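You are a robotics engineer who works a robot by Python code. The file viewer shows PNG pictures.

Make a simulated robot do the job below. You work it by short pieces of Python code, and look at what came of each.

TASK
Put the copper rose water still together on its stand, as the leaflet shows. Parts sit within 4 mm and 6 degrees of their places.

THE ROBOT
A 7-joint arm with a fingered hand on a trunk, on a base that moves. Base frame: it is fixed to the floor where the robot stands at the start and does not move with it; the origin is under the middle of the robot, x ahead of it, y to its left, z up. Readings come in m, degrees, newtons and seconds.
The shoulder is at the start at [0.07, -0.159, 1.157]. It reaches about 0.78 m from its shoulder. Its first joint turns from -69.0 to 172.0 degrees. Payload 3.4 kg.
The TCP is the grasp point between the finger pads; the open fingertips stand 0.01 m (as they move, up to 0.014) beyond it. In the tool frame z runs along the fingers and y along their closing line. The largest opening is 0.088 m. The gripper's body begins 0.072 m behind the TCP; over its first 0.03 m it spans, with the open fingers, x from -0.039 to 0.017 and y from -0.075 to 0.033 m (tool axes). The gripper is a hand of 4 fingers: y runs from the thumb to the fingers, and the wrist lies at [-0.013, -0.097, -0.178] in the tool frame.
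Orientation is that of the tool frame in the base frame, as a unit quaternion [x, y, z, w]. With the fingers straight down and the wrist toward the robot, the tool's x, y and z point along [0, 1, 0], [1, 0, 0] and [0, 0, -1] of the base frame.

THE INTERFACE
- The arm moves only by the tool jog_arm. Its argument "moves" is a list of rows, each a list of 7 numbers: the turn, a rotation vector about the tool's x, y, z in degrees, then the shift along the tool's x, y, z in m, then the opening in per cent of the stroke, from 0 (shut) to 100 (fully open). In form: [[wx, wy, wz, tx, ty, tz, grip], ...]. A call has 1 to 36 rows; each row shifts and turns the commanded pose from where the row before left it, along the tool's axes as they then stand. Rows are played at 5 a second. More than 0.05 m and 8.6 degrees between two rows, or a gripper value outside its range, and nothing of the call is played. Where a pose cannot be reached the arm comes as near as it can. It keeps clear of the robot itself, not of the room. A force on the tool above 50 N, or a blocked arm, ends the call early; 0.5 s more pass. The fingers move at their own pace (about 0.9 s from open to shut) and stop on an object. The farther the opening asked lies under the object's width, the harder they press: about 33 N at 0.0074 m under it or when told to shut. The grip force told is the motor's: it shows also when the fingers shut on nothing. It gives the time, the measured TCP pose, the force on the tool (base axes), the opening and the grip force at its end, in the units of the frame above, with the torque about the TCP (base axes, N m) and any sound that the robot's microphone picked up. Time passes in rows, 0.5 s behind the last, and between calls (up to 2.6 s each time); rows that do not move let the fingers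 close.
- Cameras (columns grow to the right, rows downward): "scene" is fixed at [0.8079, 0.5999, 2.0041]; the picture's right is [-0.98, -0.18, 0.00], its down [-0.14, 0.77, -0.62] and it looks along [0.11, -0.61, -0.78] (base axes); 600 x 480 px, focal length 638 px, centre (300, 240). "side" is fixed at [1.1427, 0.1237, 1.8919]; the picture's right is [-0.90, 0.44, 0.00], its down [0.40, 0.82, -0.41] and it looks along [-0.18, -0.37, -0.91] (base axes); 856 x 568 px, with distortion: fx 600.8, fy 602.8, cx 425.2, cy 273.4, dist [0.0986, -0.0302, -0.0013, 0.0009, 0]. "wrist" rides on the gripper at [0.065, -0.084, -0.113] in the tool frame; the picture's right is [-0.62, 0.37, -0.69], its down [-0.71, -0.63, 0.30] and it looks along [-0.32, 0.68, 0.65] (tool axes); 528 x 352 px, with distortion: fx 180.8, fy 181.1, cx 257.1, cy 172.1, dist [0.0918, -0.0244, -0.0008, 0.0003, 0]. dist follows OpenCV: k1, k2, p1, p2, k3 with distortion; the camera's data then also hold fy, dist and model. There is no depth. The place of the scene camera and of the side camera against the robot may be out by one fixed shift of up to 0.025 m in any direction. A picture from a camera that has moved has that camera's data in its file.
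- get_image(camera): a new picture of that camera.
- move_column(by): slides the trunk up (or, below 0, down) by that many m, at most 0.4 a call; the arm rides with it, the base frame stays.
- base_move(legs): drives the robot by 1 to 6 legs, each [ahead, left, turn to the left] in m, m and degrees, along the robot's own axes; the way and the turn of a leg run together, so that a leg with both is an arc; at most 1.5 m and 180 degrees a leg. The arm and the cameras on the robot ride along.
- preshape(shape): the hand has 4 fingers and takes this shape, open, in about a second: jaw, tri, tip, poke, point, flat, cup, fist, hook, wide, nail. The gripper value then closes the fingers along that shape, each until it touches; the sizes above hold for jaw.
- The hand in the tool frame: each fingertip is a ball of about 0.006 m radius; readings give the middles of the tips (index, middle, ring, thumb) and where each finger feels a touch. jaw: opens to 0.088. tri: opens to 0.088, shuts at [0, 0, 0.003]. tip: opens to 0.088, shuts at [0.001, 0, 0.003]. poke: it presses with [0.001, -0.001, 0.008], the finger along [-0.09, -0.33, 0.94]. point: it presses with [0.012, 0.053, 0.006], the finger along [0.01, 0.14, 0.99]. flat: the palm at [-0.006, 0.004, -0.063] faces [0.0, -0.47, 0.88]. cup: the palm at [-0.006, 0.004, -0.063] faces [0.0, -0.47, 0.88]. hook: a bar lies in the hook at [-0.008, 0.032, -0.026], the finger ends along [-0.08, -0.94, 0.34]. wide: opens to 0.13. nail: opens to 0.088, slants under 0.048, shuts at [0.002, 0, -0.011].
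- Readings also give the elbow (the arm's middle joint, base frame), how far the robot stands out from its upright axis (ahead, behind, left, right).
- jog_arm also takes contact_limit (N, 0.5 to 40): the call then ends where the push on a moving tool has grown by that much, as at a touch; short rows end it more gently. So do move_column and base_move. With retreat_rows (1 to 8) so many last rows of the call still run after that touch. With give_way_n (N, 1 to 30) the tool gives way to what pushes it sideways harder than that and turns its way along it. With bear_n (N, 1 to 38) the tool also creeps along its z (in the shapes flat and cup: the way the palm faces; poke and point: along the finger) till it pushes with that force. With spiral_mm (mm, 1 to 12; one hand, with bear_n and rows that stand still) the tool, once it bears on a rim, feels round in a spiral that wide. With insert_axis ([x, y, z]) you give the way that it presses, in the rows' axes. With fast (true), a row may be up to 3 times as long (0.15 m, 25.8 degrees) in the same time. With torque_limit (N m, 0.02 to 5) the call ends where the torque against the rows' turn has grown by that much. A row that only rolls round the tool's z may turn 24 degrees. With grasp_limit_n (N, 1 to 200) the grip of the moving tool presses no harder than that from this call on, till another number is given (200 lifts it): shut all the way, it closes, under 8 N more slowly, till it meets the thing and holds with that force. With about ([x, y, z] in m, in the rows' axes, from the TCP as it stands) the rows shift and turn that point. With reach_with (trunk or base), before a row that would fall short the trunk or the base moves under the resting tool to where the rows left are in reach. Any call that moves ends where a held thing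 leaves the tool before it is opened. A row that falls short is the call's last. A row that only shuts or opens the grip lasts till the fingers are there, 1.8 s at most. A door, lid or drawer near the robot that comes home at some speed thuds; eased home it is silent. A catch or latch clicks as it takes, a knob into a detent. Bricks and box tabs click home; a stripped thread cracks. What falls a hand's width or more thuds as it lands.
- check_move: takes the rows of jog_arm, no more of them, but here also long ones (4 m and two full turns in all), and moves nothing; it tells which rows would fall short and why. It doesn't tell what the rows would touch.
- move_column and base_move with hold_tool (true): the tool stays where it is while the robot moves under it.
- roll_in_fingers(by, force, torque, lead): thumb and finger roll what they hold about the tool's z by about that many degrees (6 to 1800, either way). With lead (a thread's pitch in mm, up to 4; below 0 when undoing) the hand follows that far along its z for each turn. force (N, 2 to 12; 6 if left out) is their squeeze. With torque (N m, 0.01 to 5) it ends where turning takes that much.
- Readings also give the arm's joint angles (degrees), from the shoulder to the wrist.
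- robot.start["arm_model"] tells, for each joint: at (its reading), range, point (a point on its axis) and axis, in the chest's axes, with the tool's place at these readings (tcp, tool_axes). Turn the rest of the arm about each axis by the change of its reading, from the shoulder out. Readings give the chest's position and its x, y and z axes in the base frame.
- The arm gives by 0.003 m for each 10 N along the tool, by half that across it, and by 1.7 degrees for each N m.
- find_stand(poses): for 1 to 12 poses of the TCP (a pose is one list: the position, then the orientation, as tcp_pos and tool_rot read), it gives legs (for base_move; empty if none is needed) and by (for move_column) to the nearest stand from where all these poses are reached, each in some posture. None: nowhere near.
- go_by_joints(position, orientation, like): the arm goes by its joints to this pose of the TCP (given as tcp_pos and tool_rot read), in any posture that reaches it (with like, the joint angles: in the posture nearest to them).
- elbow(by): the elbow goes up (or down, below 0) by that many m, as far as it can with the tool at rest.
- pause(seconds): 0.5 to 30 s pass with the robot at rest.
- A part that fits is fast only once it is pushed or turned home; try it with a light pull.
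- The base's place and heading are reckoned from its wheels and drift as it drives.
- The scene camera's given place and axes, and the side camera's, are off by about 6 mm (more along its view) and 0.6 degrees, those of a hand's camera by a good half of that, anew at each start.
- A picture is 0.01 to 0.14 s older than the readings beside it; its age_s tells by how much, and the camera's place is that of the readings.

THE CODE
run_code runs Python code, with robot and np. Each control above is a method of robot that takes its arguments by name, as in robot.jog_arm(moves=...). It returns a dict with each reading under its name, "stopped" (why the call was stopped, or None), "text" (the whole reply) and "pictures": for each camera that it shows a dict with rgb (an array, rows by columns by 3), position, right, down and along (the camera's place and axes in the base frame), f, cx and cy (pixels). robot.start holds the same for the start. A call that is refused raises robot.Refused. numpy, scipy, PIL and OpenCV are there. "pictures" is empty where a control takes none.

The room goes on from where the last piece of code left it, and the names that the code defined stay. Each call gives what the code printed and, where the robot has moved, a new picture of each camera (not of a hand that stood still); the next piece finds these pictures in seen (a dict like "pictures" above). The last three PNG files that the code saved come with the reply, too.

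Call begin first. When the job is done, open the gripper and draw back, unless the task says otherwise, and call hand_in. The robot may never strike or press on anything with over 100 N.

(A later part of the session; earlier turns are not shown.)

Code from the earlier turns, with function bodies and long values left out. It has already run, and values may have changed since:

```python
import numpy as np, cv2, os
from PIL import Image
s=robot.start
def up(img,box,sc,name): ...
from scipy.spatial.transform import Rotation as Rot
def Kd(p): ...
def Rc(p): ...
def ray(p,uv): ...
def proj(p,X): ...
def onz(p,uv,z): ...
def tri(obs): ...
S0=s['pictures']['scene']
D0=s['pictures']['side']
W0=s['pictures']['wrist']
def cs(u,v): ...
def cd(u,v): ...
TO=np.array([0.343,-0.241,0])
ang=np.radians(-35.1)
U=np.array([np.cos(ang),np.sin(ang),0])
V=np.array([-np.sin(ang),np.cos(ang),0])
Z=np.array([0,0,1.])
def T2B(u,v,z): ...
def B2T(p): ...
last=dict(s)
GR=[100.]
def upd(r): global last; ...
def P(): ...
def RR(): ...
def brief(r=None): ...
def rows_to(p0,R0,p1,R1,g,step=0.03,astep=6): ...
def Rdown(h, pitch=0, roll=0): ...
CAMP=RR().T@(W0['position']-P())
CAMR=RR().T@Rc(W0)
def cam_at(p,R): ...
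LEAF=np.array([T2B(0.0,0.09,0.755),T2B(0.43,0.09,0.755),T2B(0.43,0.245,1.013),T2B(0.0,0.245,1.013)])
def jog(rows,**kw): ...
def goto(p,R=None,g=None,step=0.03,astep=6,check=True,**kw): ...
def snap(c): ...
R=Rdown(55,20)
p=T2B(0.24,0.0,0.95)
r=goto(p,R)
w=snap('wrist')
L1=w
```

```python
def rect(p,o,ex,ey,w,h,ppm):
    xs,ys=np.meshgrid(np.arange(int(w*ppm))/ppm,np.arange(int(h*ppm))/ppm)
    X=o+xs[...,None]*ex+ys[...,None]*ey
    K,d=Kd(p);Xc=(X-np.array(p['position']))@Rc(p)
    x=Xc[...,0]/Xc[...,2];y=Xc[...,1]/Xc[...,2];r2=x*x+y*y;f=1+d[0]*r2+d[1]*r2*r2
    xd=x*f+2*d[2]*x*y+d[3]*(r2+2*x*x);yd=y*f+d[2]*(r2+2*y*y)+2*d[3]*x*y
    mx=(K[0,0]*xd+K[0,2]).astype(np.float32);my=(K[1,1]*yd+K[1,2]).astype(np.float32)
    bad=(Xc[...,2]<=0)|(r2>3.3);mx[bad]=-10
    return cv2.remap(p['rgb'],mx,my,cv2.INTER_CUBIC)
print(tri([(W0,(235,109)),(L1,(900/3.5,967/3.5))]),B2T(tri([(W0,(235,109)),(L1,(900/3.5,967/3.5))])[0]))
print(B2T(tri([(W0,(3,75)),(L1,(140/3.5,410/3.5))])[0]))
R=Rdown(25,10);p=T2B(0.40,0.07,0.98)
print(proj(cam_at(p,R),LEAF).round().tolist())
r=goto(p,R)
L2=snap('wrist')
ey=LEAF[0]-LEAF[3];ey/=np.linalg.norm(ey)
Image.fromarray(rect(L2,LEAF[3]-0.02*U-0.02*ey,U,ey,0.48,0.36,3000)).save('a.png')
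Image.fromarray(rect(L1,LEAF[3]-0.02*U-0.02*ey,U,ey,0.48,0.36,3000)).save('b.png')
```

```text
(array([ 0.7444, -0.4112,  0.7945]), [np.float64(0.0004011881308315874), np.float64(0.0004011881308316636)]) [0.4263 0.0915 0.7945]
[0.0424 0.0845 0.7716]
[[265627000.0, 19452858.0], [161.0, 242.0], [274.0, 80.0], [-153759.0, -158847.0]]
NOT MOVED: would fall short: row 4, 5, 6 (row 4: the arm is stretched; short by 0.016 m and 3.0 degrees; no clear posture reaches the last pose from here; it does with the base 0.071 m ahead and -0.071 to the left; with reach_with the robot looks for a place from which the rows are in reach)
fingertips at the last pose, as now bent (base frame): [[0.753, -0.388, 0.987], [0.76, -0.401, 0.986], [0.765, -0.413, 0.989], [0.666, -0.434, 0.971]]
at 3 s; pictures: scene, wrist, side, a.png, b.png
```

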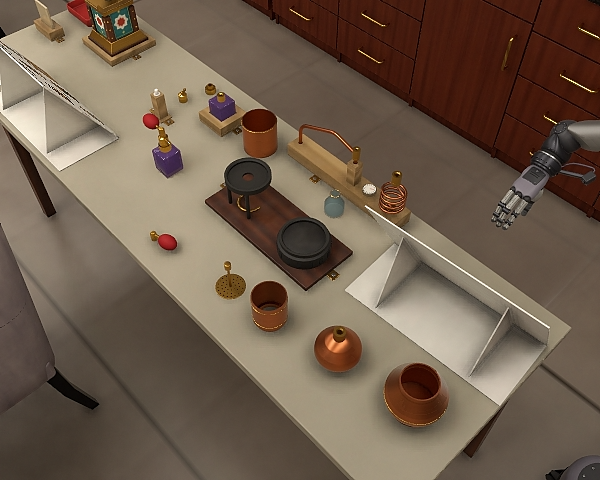

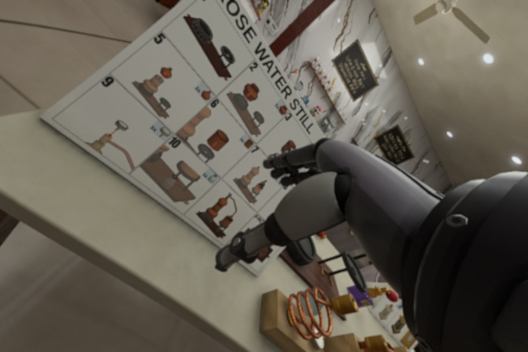

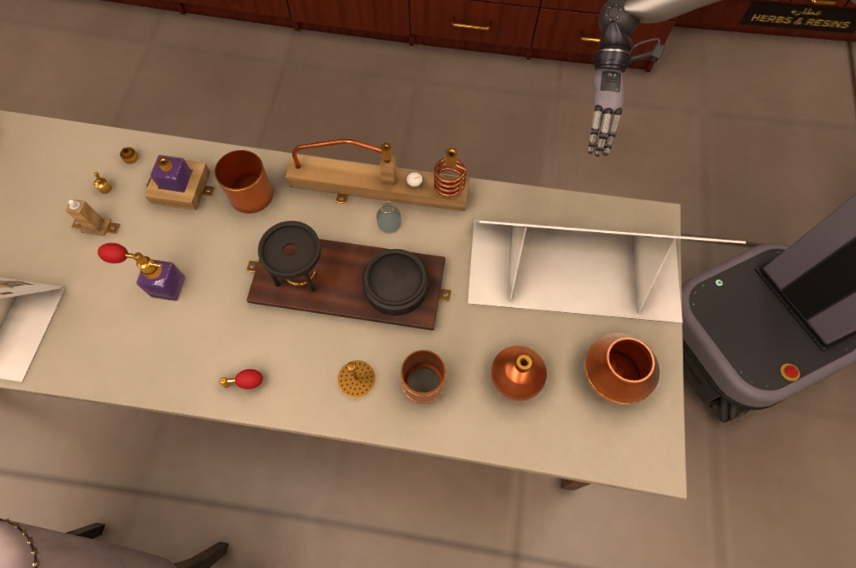

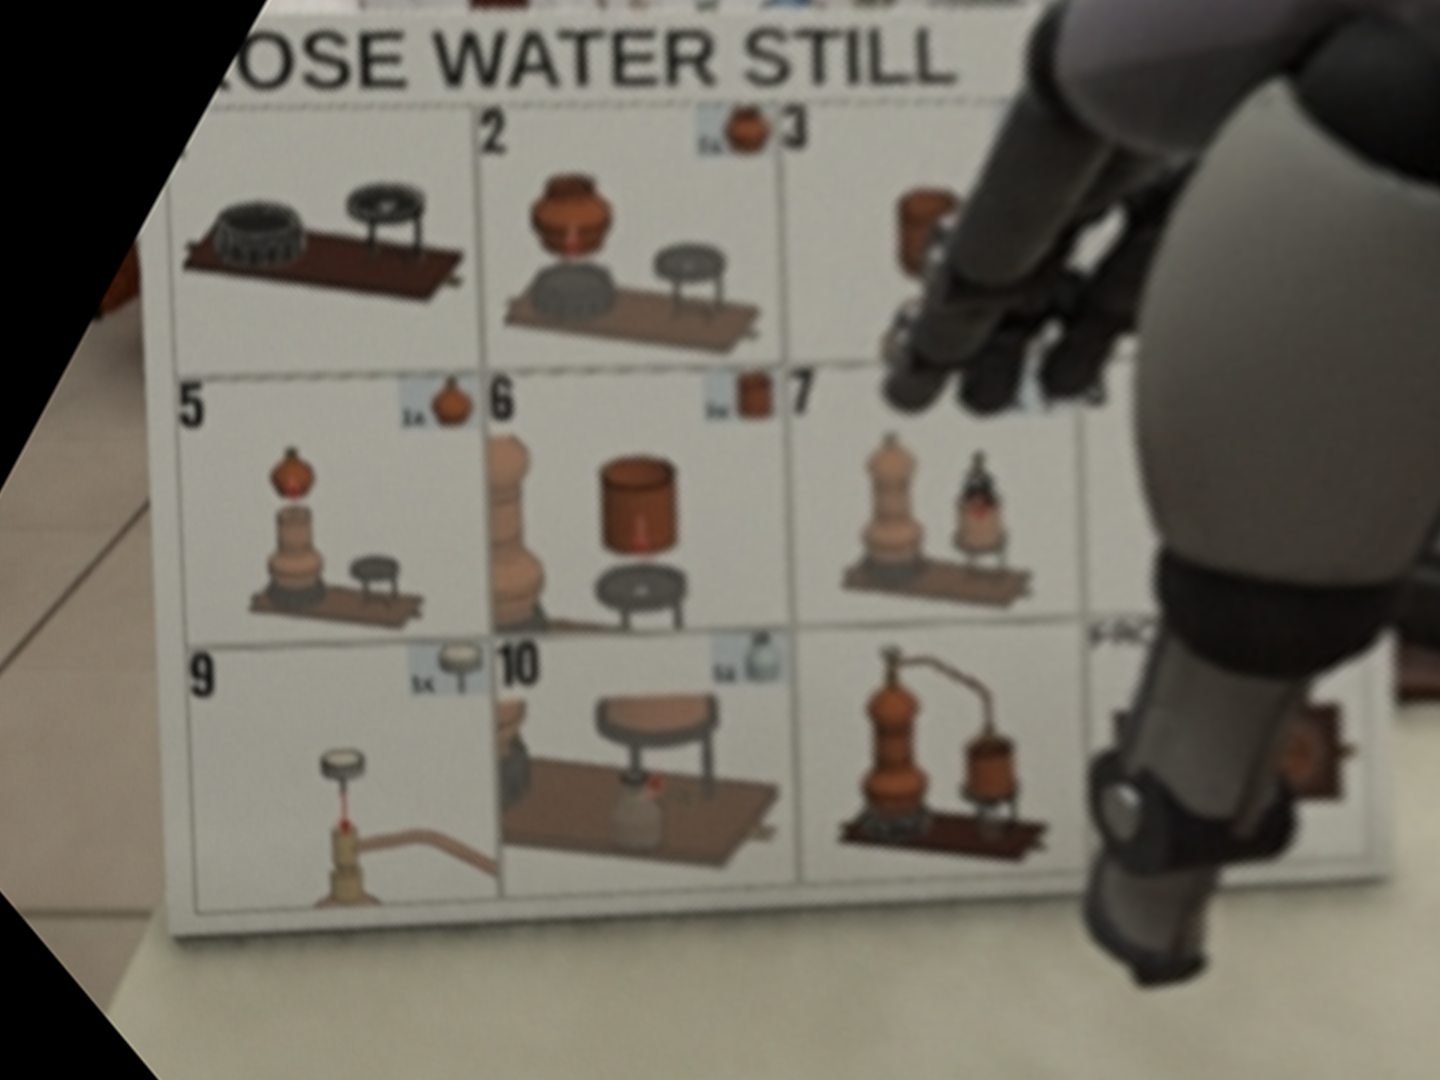

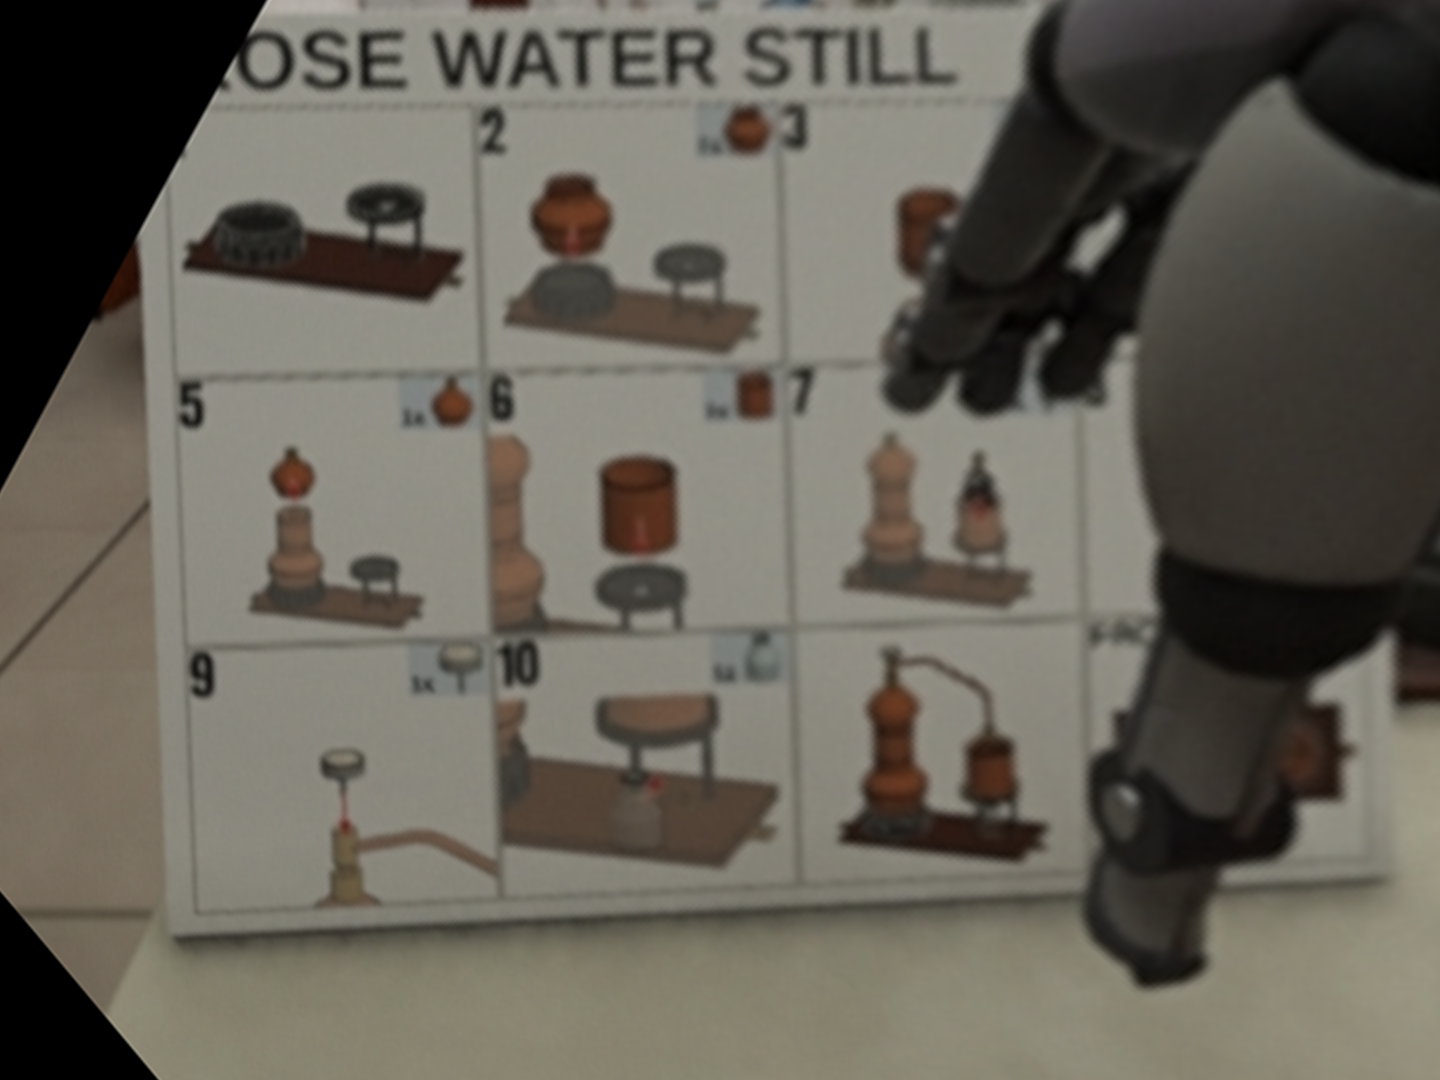

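```python
R=Rdown(10,10);p=T2B(0.37,0.08,0.96)
r=goto(p,R)
L2=snap('wrist')
Image.fromarray(rect(L2,LEAF[3]+0.18*U-0.02*ey,U,ey,0.28,0.34,3500)).save('a.png')
brief()
```

```text
goto err mm [-1.1  0.1  0.6] deg 0.3 stop None F [-0.1, 0.2, -0.4]
stop: None | pos [0.6928, -0.3884, 0.9594] T [0.3709 0.0805 0.9594] q [0.641, 0.762, 0.065, 0.057] F [-0.1, 0.2, -0.4] M [-0.02, 0.01, -0.01] open 0.0875 gf 0.1 
   J [104.3, 24.0, -15.9, 33.2, 56.4, -41.0, -68.3] elb [0.3214, -0.2791, 1.1926] {'trunk travel left (down, up)': [-0.78, 0.06]}
at 6 s; pictures: scene, wrist, side, a.png
```

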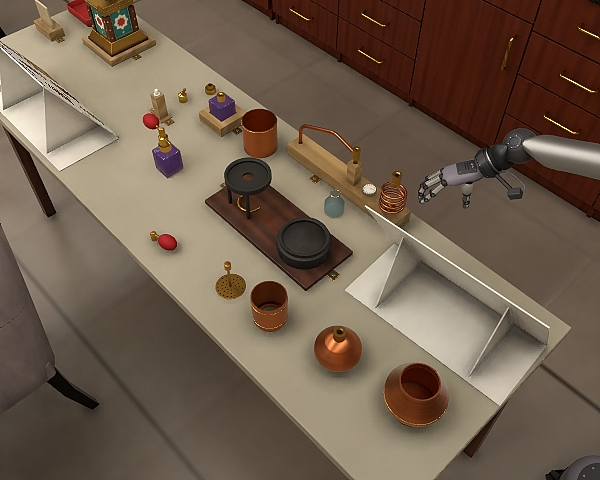

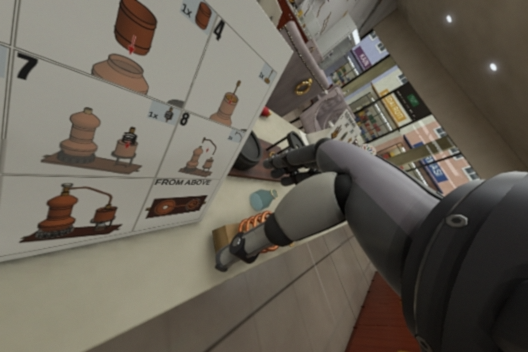

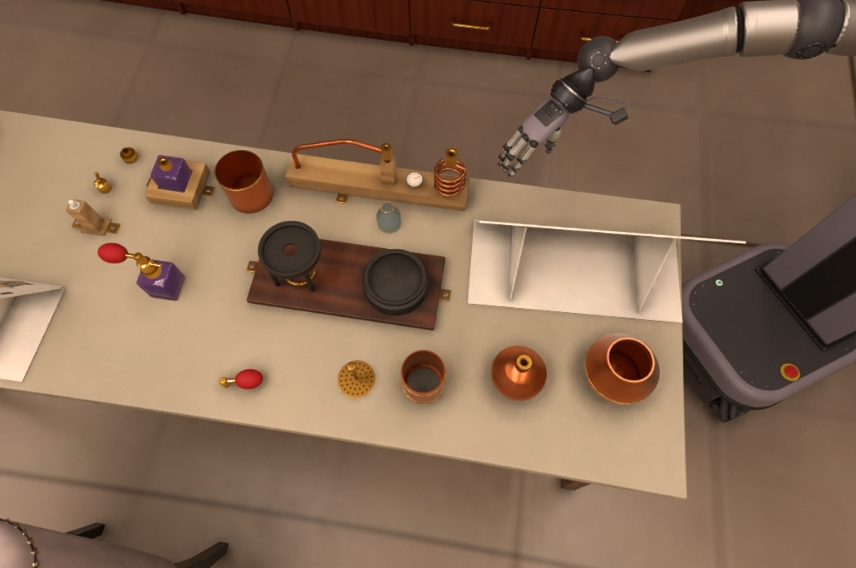

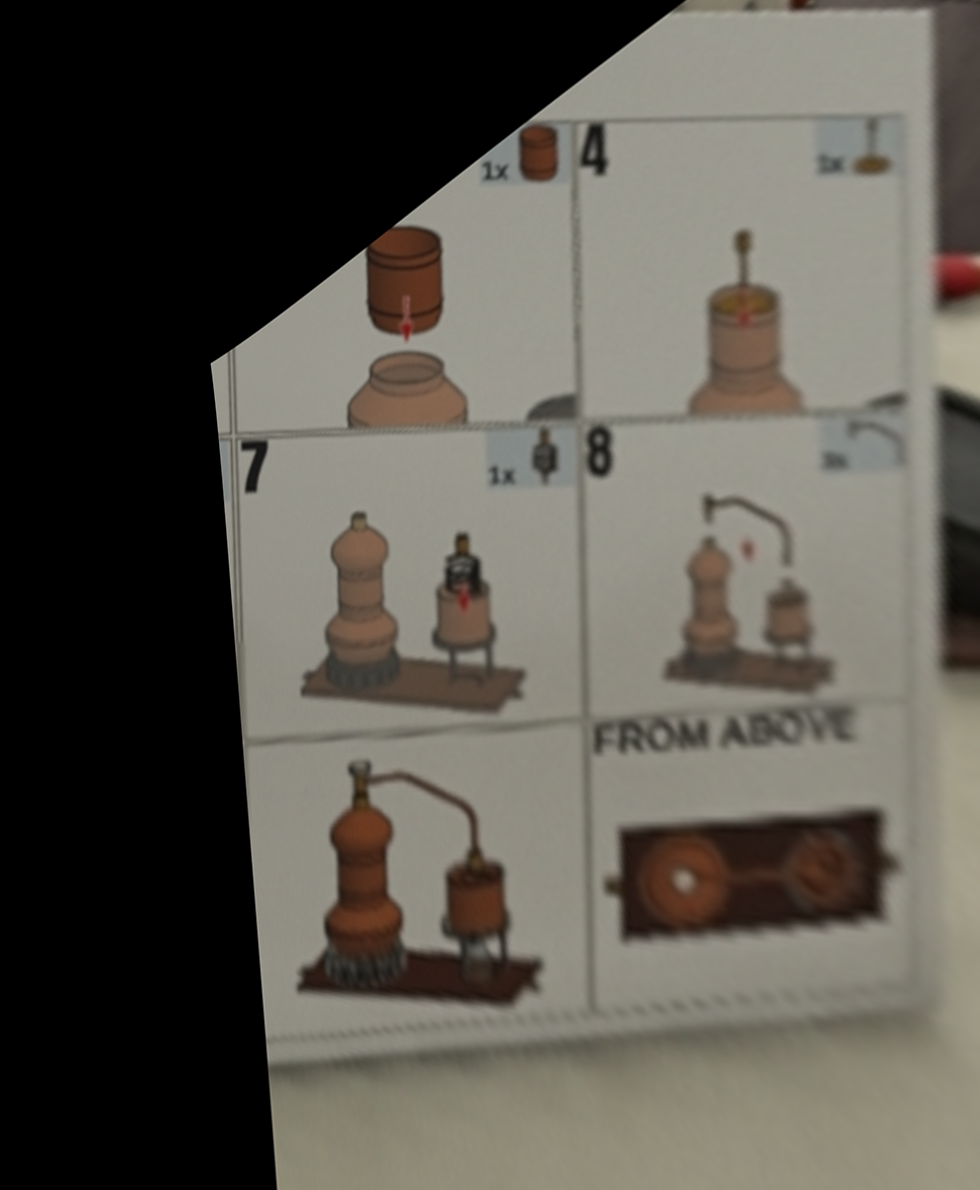

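```python
r=goto(T2B(0.25,-0.05,1.06),Rdown(10,10))
r=goto([0.42,-0.28,1.10],Rdown(10,20))
r=upd(robot.move_column(by=0.05));brief()
print(r['text'])
```

```text
goto err mm [ 1.4  1.  -0.3] deg 0.2 stop None F [0.8, -0.4, -0.2]
goto err mm [ 0.5  0.8 -0.6] deg 0.1 stop None F [-0.1, -0.2, -0.1]
stop: None | pos [0.4192, -0.2792, 1.149] T [0.0843 0.0126 1.149 ] q [0.633, 0.755, 0.134, 0.111] F [-0.4, 0.4, -0.7] M [0.03, -0.02, -0.04] open 0.0875 gf 0.0 
   J [169.5, -7.6, -43.0, 135.8, 99.5, -50.9, -126.2] elb [0.1438, -0.1438, 1.4768] {'trunk travel left (down, up)': [-0.83, 0.01]}
t: 11.3
tcp_pos: [0.4192, -0.2792, 1.149]
tool_rot: [0.633, 0.755, 0.134, 0.111]
force: [-0.4, 0.4, -0.7]
ft_torque: [0.03, -0.02, -0.04]
opening: 0.0875
grasp_force: 0.0
shape: jaw
fingertips: [[0.0043, 0.0487, 0.0021], [-0.0094, 0.0504, 0.0031], [-0.0231, 0.0503, -0.0005], [-0.0004, -0.0493, 0.0012]]
joint angles: [169.5, -7.6, -43.0, 135.8, 99.5, -50.9, -126.2]
elbow: [0.1438, -0.1438, 1.4768]
trunk travel left (down, up): [-0.83, 0.01]
robot x, y, heading: [0.0029, -0.0027, -0.2]
stands out: [0.479, 0.225, 0.224, 0.372]
chest position: [0.0008, -0.002, 1.206]
chest axes: [[1.0, 0.0, -0.0001], [0.0, 1.0, 0.0011], [0.0001, -0.0011, 1.0]]
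at 11 s; pictures: scene, wrist, side
```

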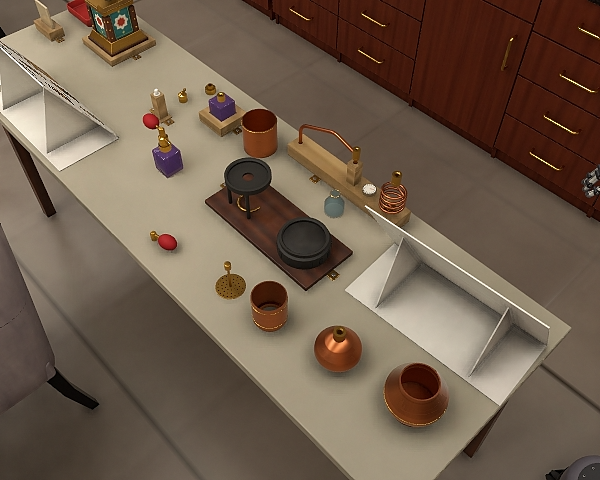

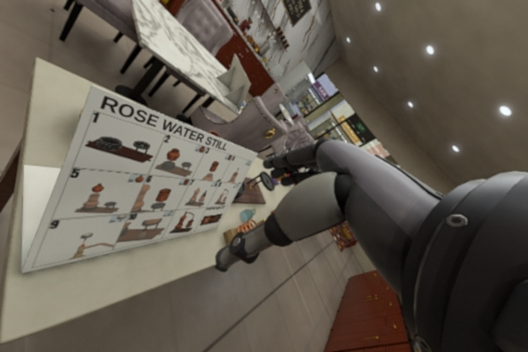

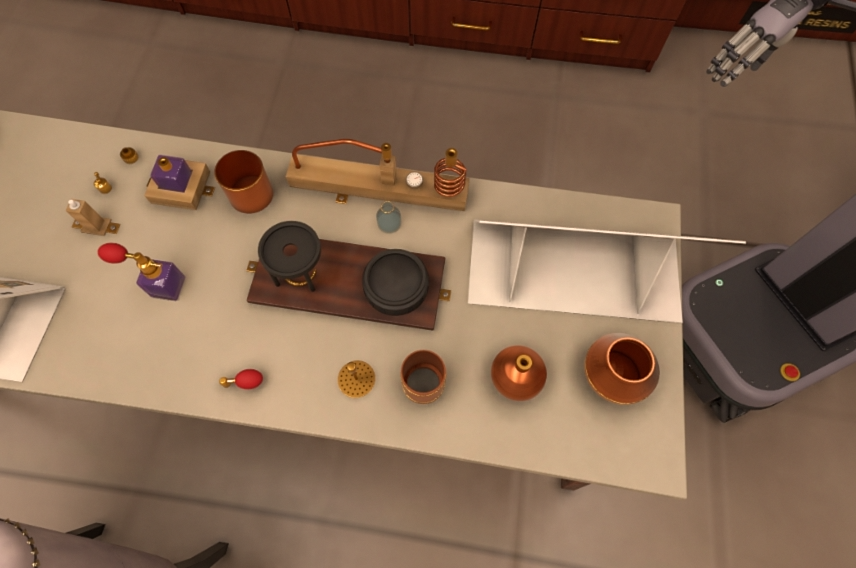

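```python
def base(legs,**kw):
    r=upd(robot.base_move(legs=legs,**kw));b=r['robot x, y, heading']
    print('base',b,'T',B2T([b[0],b[1],0]),'stop',r['stopped'],r['stands out']);return r
r=base([[0,0,55.1],[-0.48,0,0]])
if not r['stopped']: r=base([[0,-0.78,0]])
brief()
```

```text
base [-0.2815, -0.3995, 55.6] T [-0.4198 -0.4888  0.    ] stop None [0.48, 0.245, 0.246, 0.372]
base [0.3614, -0.8517, 55.7] T [ 0.3662 -0.4891  0.    ] stop None [0.479, 0.244, 0.249, 0.371]
stop: None | pos [0.8325, -0.6587, 1.1504] T [ 0.6407 -0.0603  1.1504] q [0.207, 0.963, 0.169, 0.036] F [0.1, -0.3, 0.5] M [0.04, -0.01, 0.01] open 0.0876 gf 0.1 
   J [169.6, -7.8, -42.9, 135.8, 99.5, -50.8, -126.0] elb [0.561, -0.8143, 1.4791] {'trunk travel left (down, up)': [-0.829, 0.011]}
at 21 s; pictures: scene, wrist, side
```

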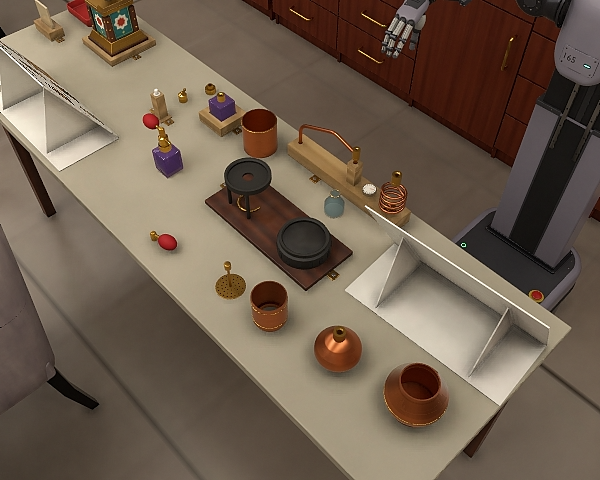

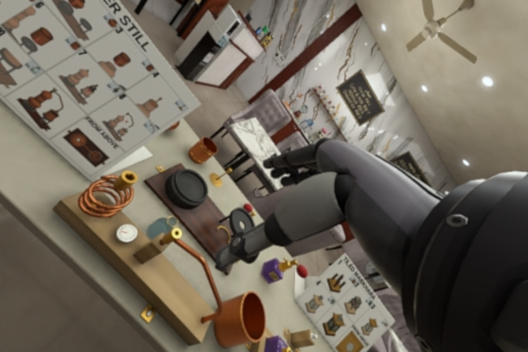

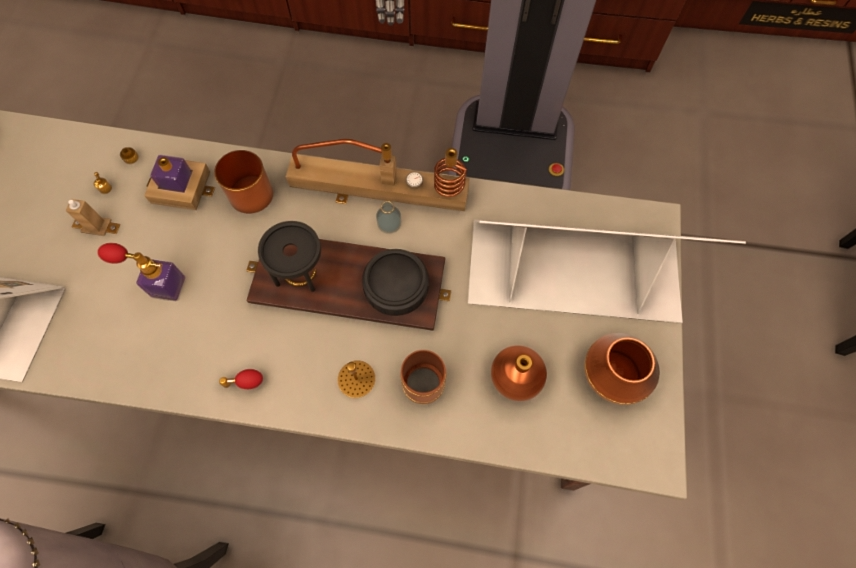

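```python
S1=seen['scene'];D1=seen['side'];W1=seen['wrist']
print(S1['position'],D1['position'])
up(S1['rgb'],(370,0,600,330),4,'a.png')
up(D1['rgb'],(360,0,620,220),4,'b.png')
print(B2T(onz(D1,(840,243),0)),B2T(onz(D1,(838,350),0)))
for a,b in [((464,245),(466,159)),((536.5,296),(556,169)),((490,232),(472,127)),((555,275),(560,139))]:
    X,e=tri([(S1,a),(D1,b)]);print(B2T(X),e)
print(last['text'])
```

```text
[0.8078 0.5999 2.0041] [1.1426 0.1236 1.8919]
[-0.8004 -0.4135  0.    ] [-0.7496 -0.0242  0.    ]
[ 0.4891 -0.4364  0.2078] [np.float64(0.005659350597629865), np.float64(0.005659350597629974)]
[ 0.1893 -0.443   0.2001] [np.float64(0.002936339445760808), np.float64(0.002936339445761037)]
[ 0.4886 -0.6373  0.1135] [np.float64(0.001308434956307519), np.float64(0.0013084349563072608)]
[ 0.1886 -0.5455  0.2234] [np.float64(0.0016372351895244698), np.float64(0.001637235189525035)]
t: 21.0
tcp_pos: [0.8325, -0.6587, 1.1504]
tool_rot: [0.207, 0.963, 0.169, 0.036]
force: [0.1, -0.3, 0.5]
ft_torque: [0.04, -0.01, 0.01]
opening: 0.0876
grasp_force: 0.1
shape: jaw
fingertips: [[0.0043, 0.0487, 0.0021], [-0.0094, 0.0504, 0.0031], [-0.0231, 0.0503, -0.0005], [-0.0004, -0.0493, 0.0012]]
joint angles: [169.6, -7.8, -42.9, 135.8, 99.5, -50.8, -126.0]
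elbow: [0.561, -0.8143, 1.4791]
trunk travel left (down, up): [-0.829, 0.011]
robot x, y, heading: [0.3614, -0.8517, 55.7]
stands out: [0.479, 0.244, 0.249, 0.371]
chest position: [0.366, -0.8482, 1.2066]
chest axes: [[0.5647, 0.8253, -0.0001], [-0.8253, 0.5647, 0.0001], [0.0002, 0.0, 1.0]]
at 21 s; pictures: a.png, b.png
```

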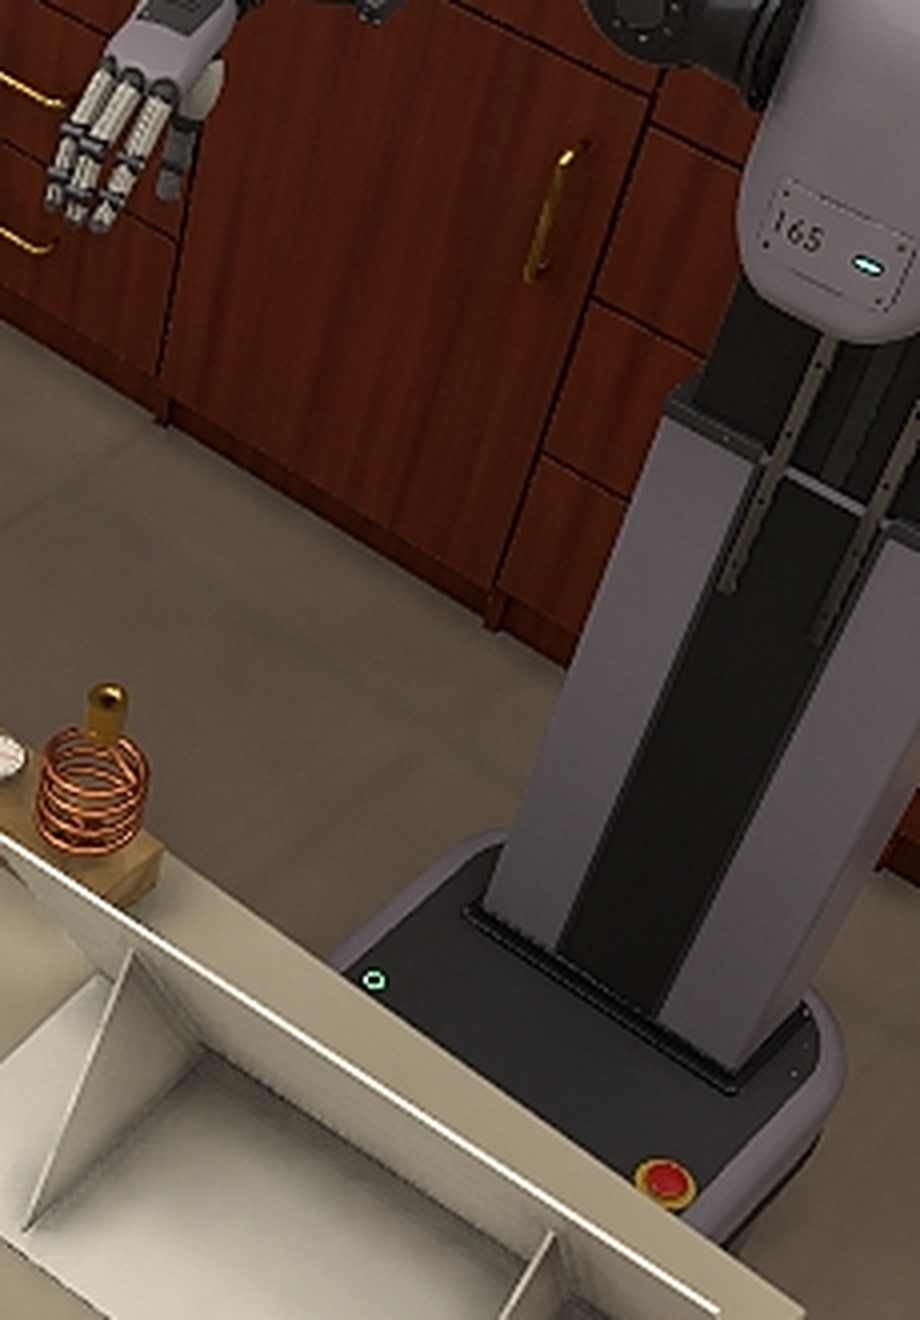

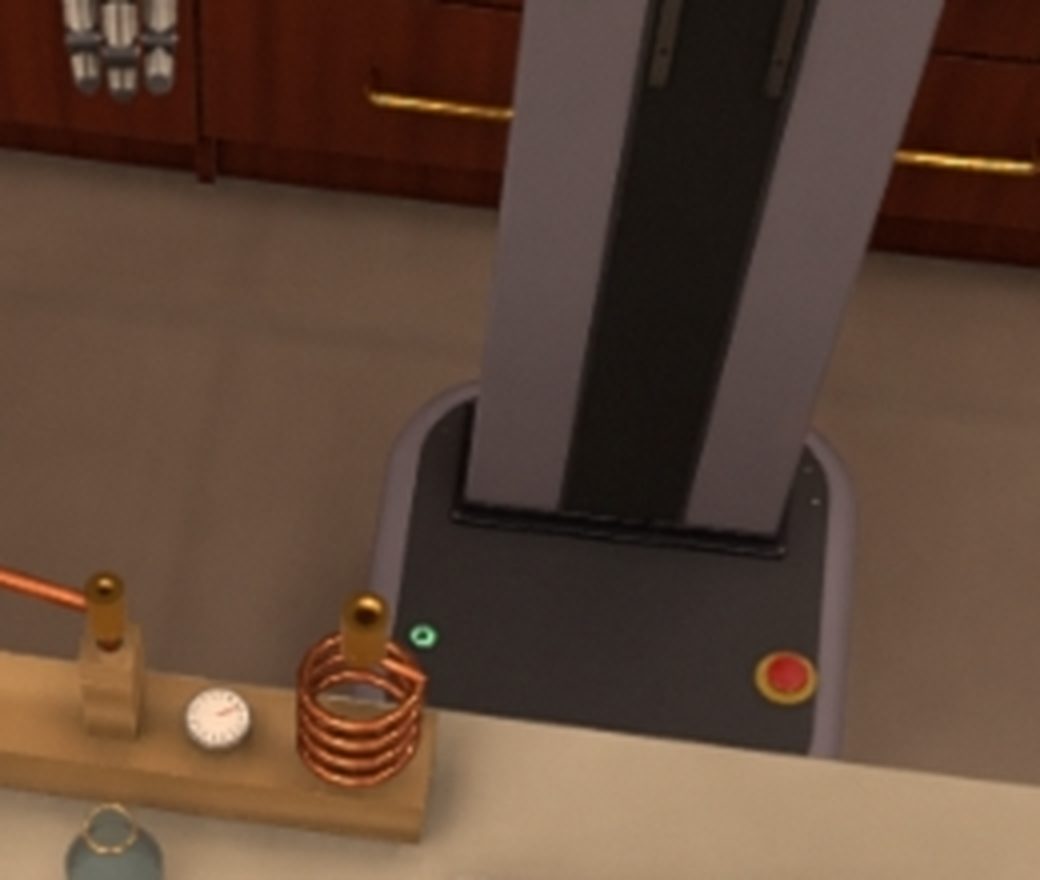

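```python
AM=s['arm_model'];Q0=np.array(AM['at']);PT=np.array(AM['point']);AX=np.array(AM['axis']);AX/=np.linalg.norm(AX,axis=1)[:,None]
TCP0=np.array(AM['tcp']);TA=np.array(AM['tool_axes']).T;RNG=np.array(AM['range'])
def fk(q,cp=None,cR=None):
    R=np.eye(3);t=np.zeros(3);pts=[]
    for i in range(7):
        pts.append(R@PT[i]+t)
        Ri=Rot.from_rotvec(AX[i]*np.radians(q[i]-Q0[i])).as_matrix()
        t=t+R@(PT[i]-Ri@PT[i]);R=R@Ri
    p=R@TCP0+t;Rt=R@TA;pts=np.array(pts)
    if cp is None: cp=np.array(last['chest position']);cR=np.array(last['chest axes']).T
    return cR@p+cp,cR@Rt,pts@cR.T+cp
p,R,pts=fk(last['joint angles']);print(p-P(),pts,last['elbow'])
print(np.degrees(Rot.from_matrix(R.T@RR()).magnitude()))
print('in tool',(pts-p)@R)
o,v=ray(S1,(585,85))
for vv in (-0.42,-0.38,-0.34):
    t=(vv-B2T(o)[1])/(v@V);print(B2T(o+t*v))
```

```text
[-0.0016  0.0009  0.0003] [[ 0.4799 -0.8415  1.207 ]
 [ 0.5348 -0.8791  1.2071]
 [ 0.5338 -0.8603  1.2889]
 [ 0.5592 -0.8097  1.4785]
 [ 0.6432 -0.8008  1.4292]
 [ 0.7797 -0.8013  1.2848]
 [ 0.7987 -0.7593  1.2548]] [0.561, -0.8143, 1.4791]
0.14442720912740678
in tool [[ 0.2439 -0.2743 -0.1595]
 [ 0.1783 -0.2852 -0.1635]
 [ 0.187  -0.2415 -0.2347]
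 [ 0.1847 -0.1236 -0.3936]
 [ 0.112  -0.1002 -0.3327]
 [-0.0126 -0.0969 -0.1779]
 [-0.0126 -0.0638 -0.134 ]]
[ 0.312  -0.42    1.0228]
[ 0.2999 -0.38    1.0514]
[ 0.2878 -0.34    1.0799]
at 21 s; pictures: none, as the robot has not moved
```

```python
r=base([[0.36,-0.02,0]]);brief()
```

```text
base [0.5812, -0.5676, 56.0] T [ 0.3827 -0.1302  0.    ] stop None [0.48, 0.259, 0.249, 0.372]
stop: None | pos [1.0491, -0.3743, 1.149] T [0.6543 0.297  1.149 ] q [0.205, 0.963, 0.17, 0.035] F [0.6, -0.6, 0.4] M [0.03, 0.0, -0.05] open 0.0876 gf 0.1 
   J [169.6, -7.7, -43.0, 135.7, 99.4, -50.9, -126.0] elb [0.7752, -0.5241, 1.477] {'trunk travel left (down, up)': [-0.829, 0.011]}
at 24 s; pictures: scene, wrist, side
```

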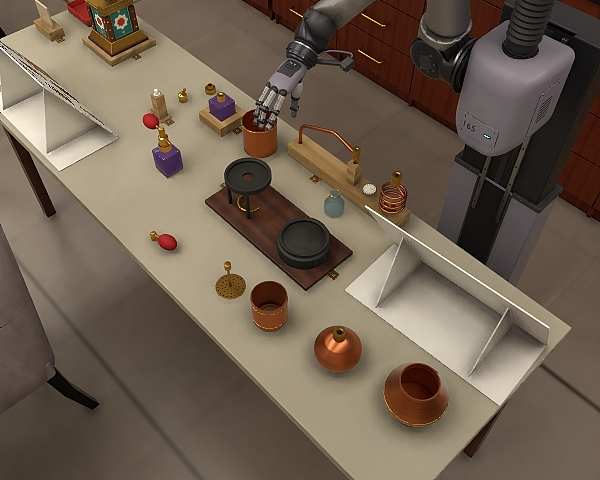

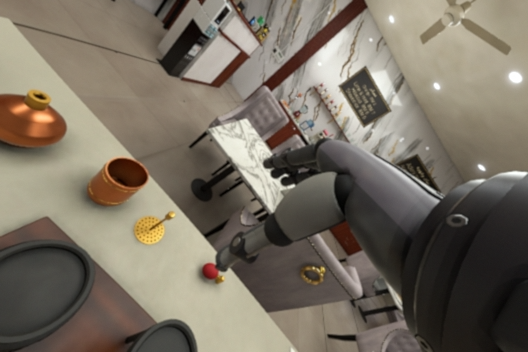

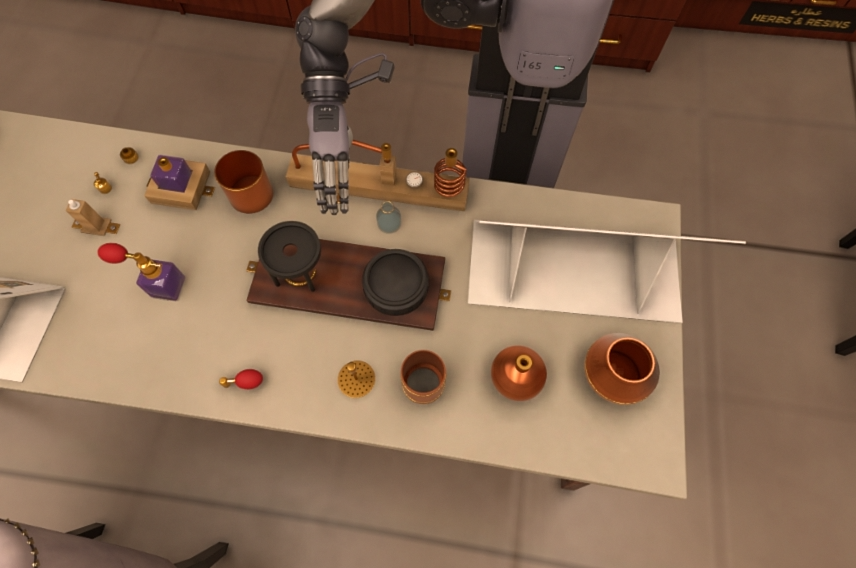

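```python
VIEWS=[]
def grab(tag,n=1):
    r=upd(robot.pause(seconds=0.5))
    d={'tag':tag,'p':P(),'R':RR(),'q':list(last['joint angles']),'tips':np.array(last['fingertips']),'rd':{k:v for k,v in last.items() if k!='pictures'}}
    for c in('wrist','side','scene'):
        ps=[snap(c) for i in range(n)]
        pc=dict(ps[0]);pc['rgb']=np.mean([x['rgb'].astype(np.float32) for x in ps],0).round().astype(np.uint8);d[c]=pc
    VIEWS.append(d);return d
def sheet(imgs,name,cols=2,sc=1.0):
    ims=[cv2.resize(i,None,fx=sc,fy=sc,interpolation=cv2.INTER_CUBIC) if sc!=1 else i for i in imgs]
    h=max(i.shape[0] for i in ims);w=max(i.shape[1] for i in ims);rows=(len(ims)+cols-1)//cols
    o=np.zeros((rows*h,cols*w,3),np.uint8)
    for k,i in enumerate(ims): o[k//cols*h:k//cols*h+i.shape[0],k%cols*w:k%cols*w+i.shape[1]]=i
    Image.fromarray(o).save(name)
for h,pt,t in [(55,0,(0.66,0.33,1.05)),(55,0,(0.66,0.30,0.96)),(45,0,(0.82,0.30,0.97)),(70,0,(0.62,0.46,0.96))]:
    r=goto(T2B(*t),Rdown(h,pt))
    if r is None or r['stopped']: break
    grab('s',3);print(last['joint angles'],B2T(last['elbow']))
sheet([v['wrist']['rgb'] for v in VIEWS],'a.png',2,1.5)
```

```text
goto err mm [ 0.4  0.7 -0.9] deg 0.1 stop None F [-0.5, 0.2, 0.1]
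[149.2, -10.7, -35.5, 124.6, 99.9, -36.5, -107.2] [0.5008 0.1059 1.4303]
goto err mm [-1.2 -0.2  1.3] deg 0.1 stop None F [1.2, -0.4, -0.5]
[134.0, -7.1, -34.0, 129.0, 127.0, -44.5, -133.6] [0.5172 0.1616 1.3842]
goto err mm [-0.2 -1.  -0.5] deg 0.2 stop None F [0.0, 0.6, 0.2]
[130.5, 13.0, -48.6, 108.5, 106.5, -43.4, -119.0] [0.6204 0.1591 1.3685]
goto err mm [ 0.2 -0.6 -0.3] deg 0.5 stop None F [0.1, 1.0, 0.2]
[122.3, -5.1, -28.3, 89.8, 97.6, -36.4, -102.5] [0.5234 0.195  1.3341]
at 34 s; pictures: scene, wrist, side, a.png
```

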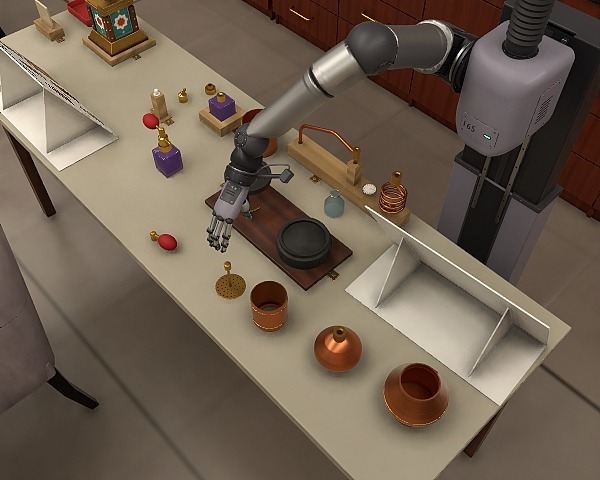

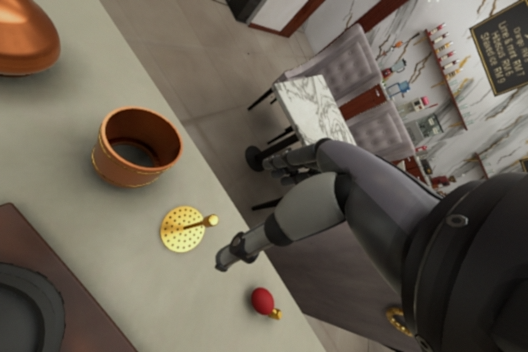

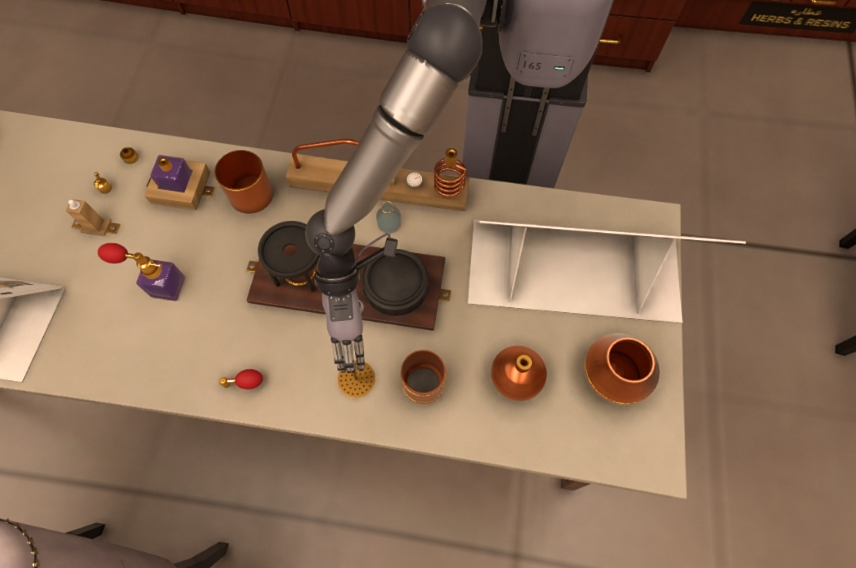

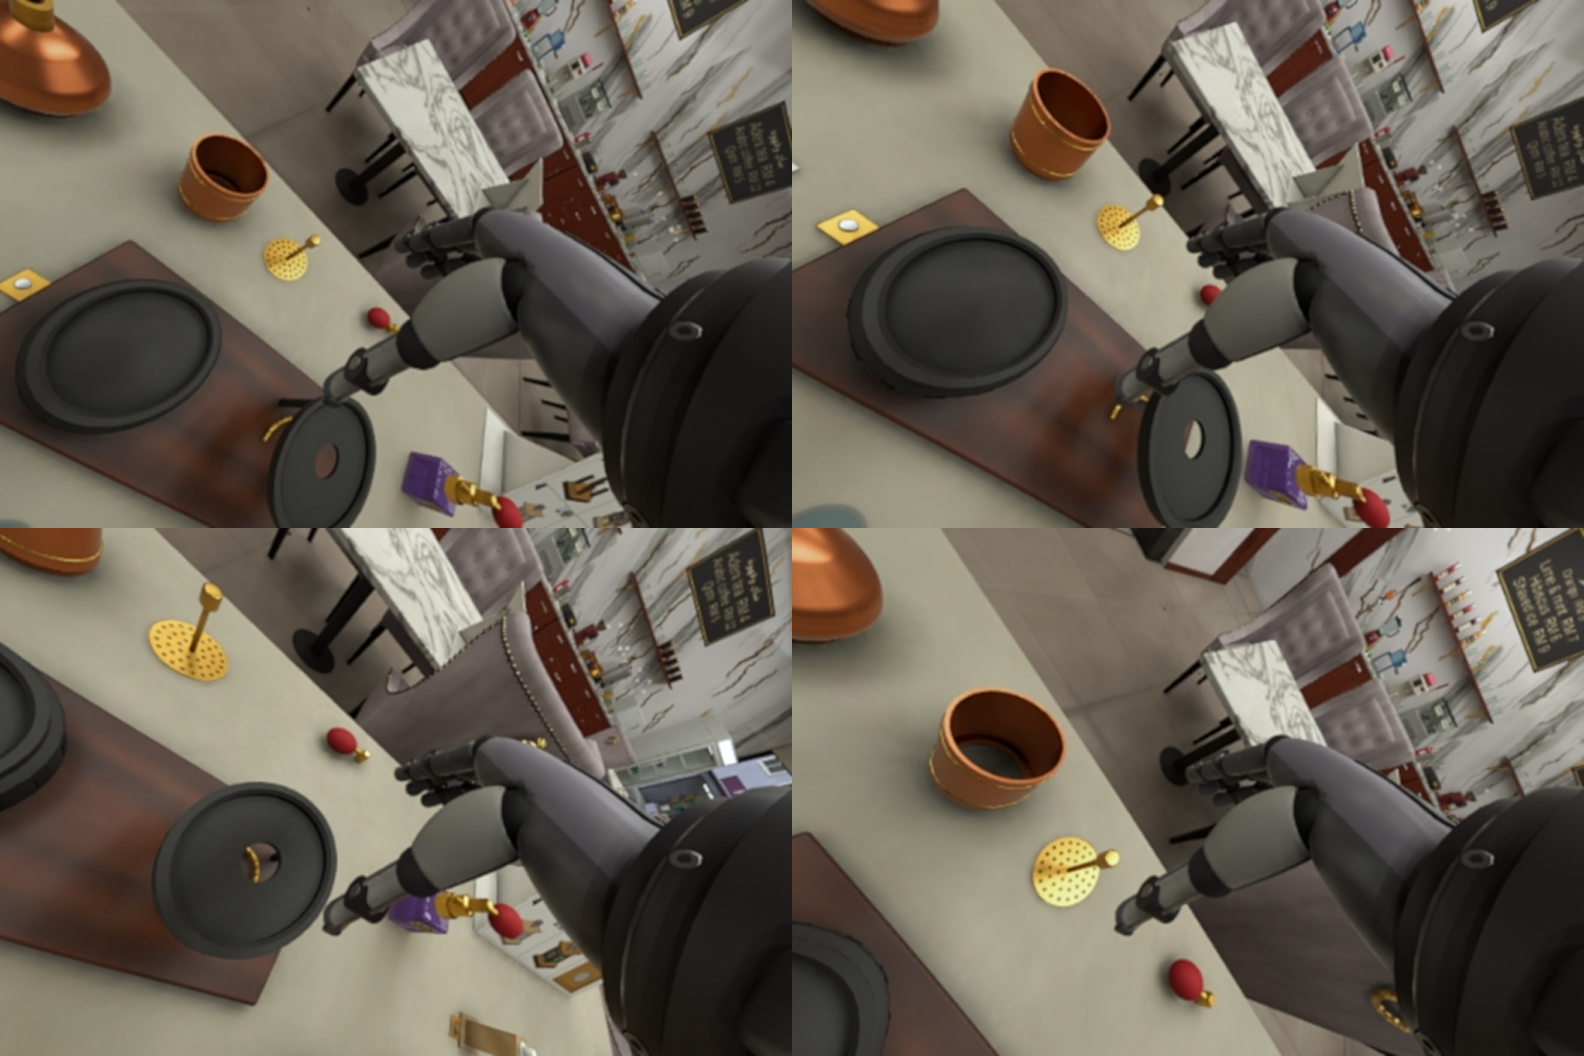

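```python
n0=len(VIEWS)
for h,pt,t in [(90,0,(0.52,0.47,0.96)),(90,0,(0.36,0.47,1.0)),(95,0,(0.22,0.42,1.03)),(65,0,(0.26,0.42,1.05))]:
    r=goto(T2B(*t),Rdown(h,pt))
    if r is None or r['stopped']: break
    grab('s',3);print(last['joint angles'],B2T(last['elbow']))
sheet([v['wrist']['rgb'] for v in VIEWS[n0:]],'a.png',2,1.5)
```

```text
goto err mm [ 1.9 -0.2 -1.2] deg 0.3 stop None F [-0.6, 0.3, -0.1]
[122.0, -10.5, -21.5, 85.3, 89.7, -41.0, -105.4] [0.4915 0.1935 1.3316]
goto err mm [0.5 0.1 0.3] deg 0.3 stop None F [0.2, 0.0, 0.2]
[130.1, -14.2, 3.6, 82.8, 61.9, -20.3, -73.5] [0.4634 0.1681 1.3591]
goto err mm [-1.2 -1.   0.9] deg 0.4 stop None F [0.7, -0.3, -0.1]
[127.6, -9.5, 36.2, 79.2, -44.5, -19.0, 22.4] [0.4736 0.1722 1.3538]
goto err mm [ 1.  -0.7  0.6] deg 0.4 stop None F [-1.1, -0.6, -1.1]
[131.5, -6.1, 41.4, 86.4, -78.4, -36.4, 77.6] [0.4857 0.1637 1.3747]
at 45 s; pictures: scene, wrist, side, a.png
```

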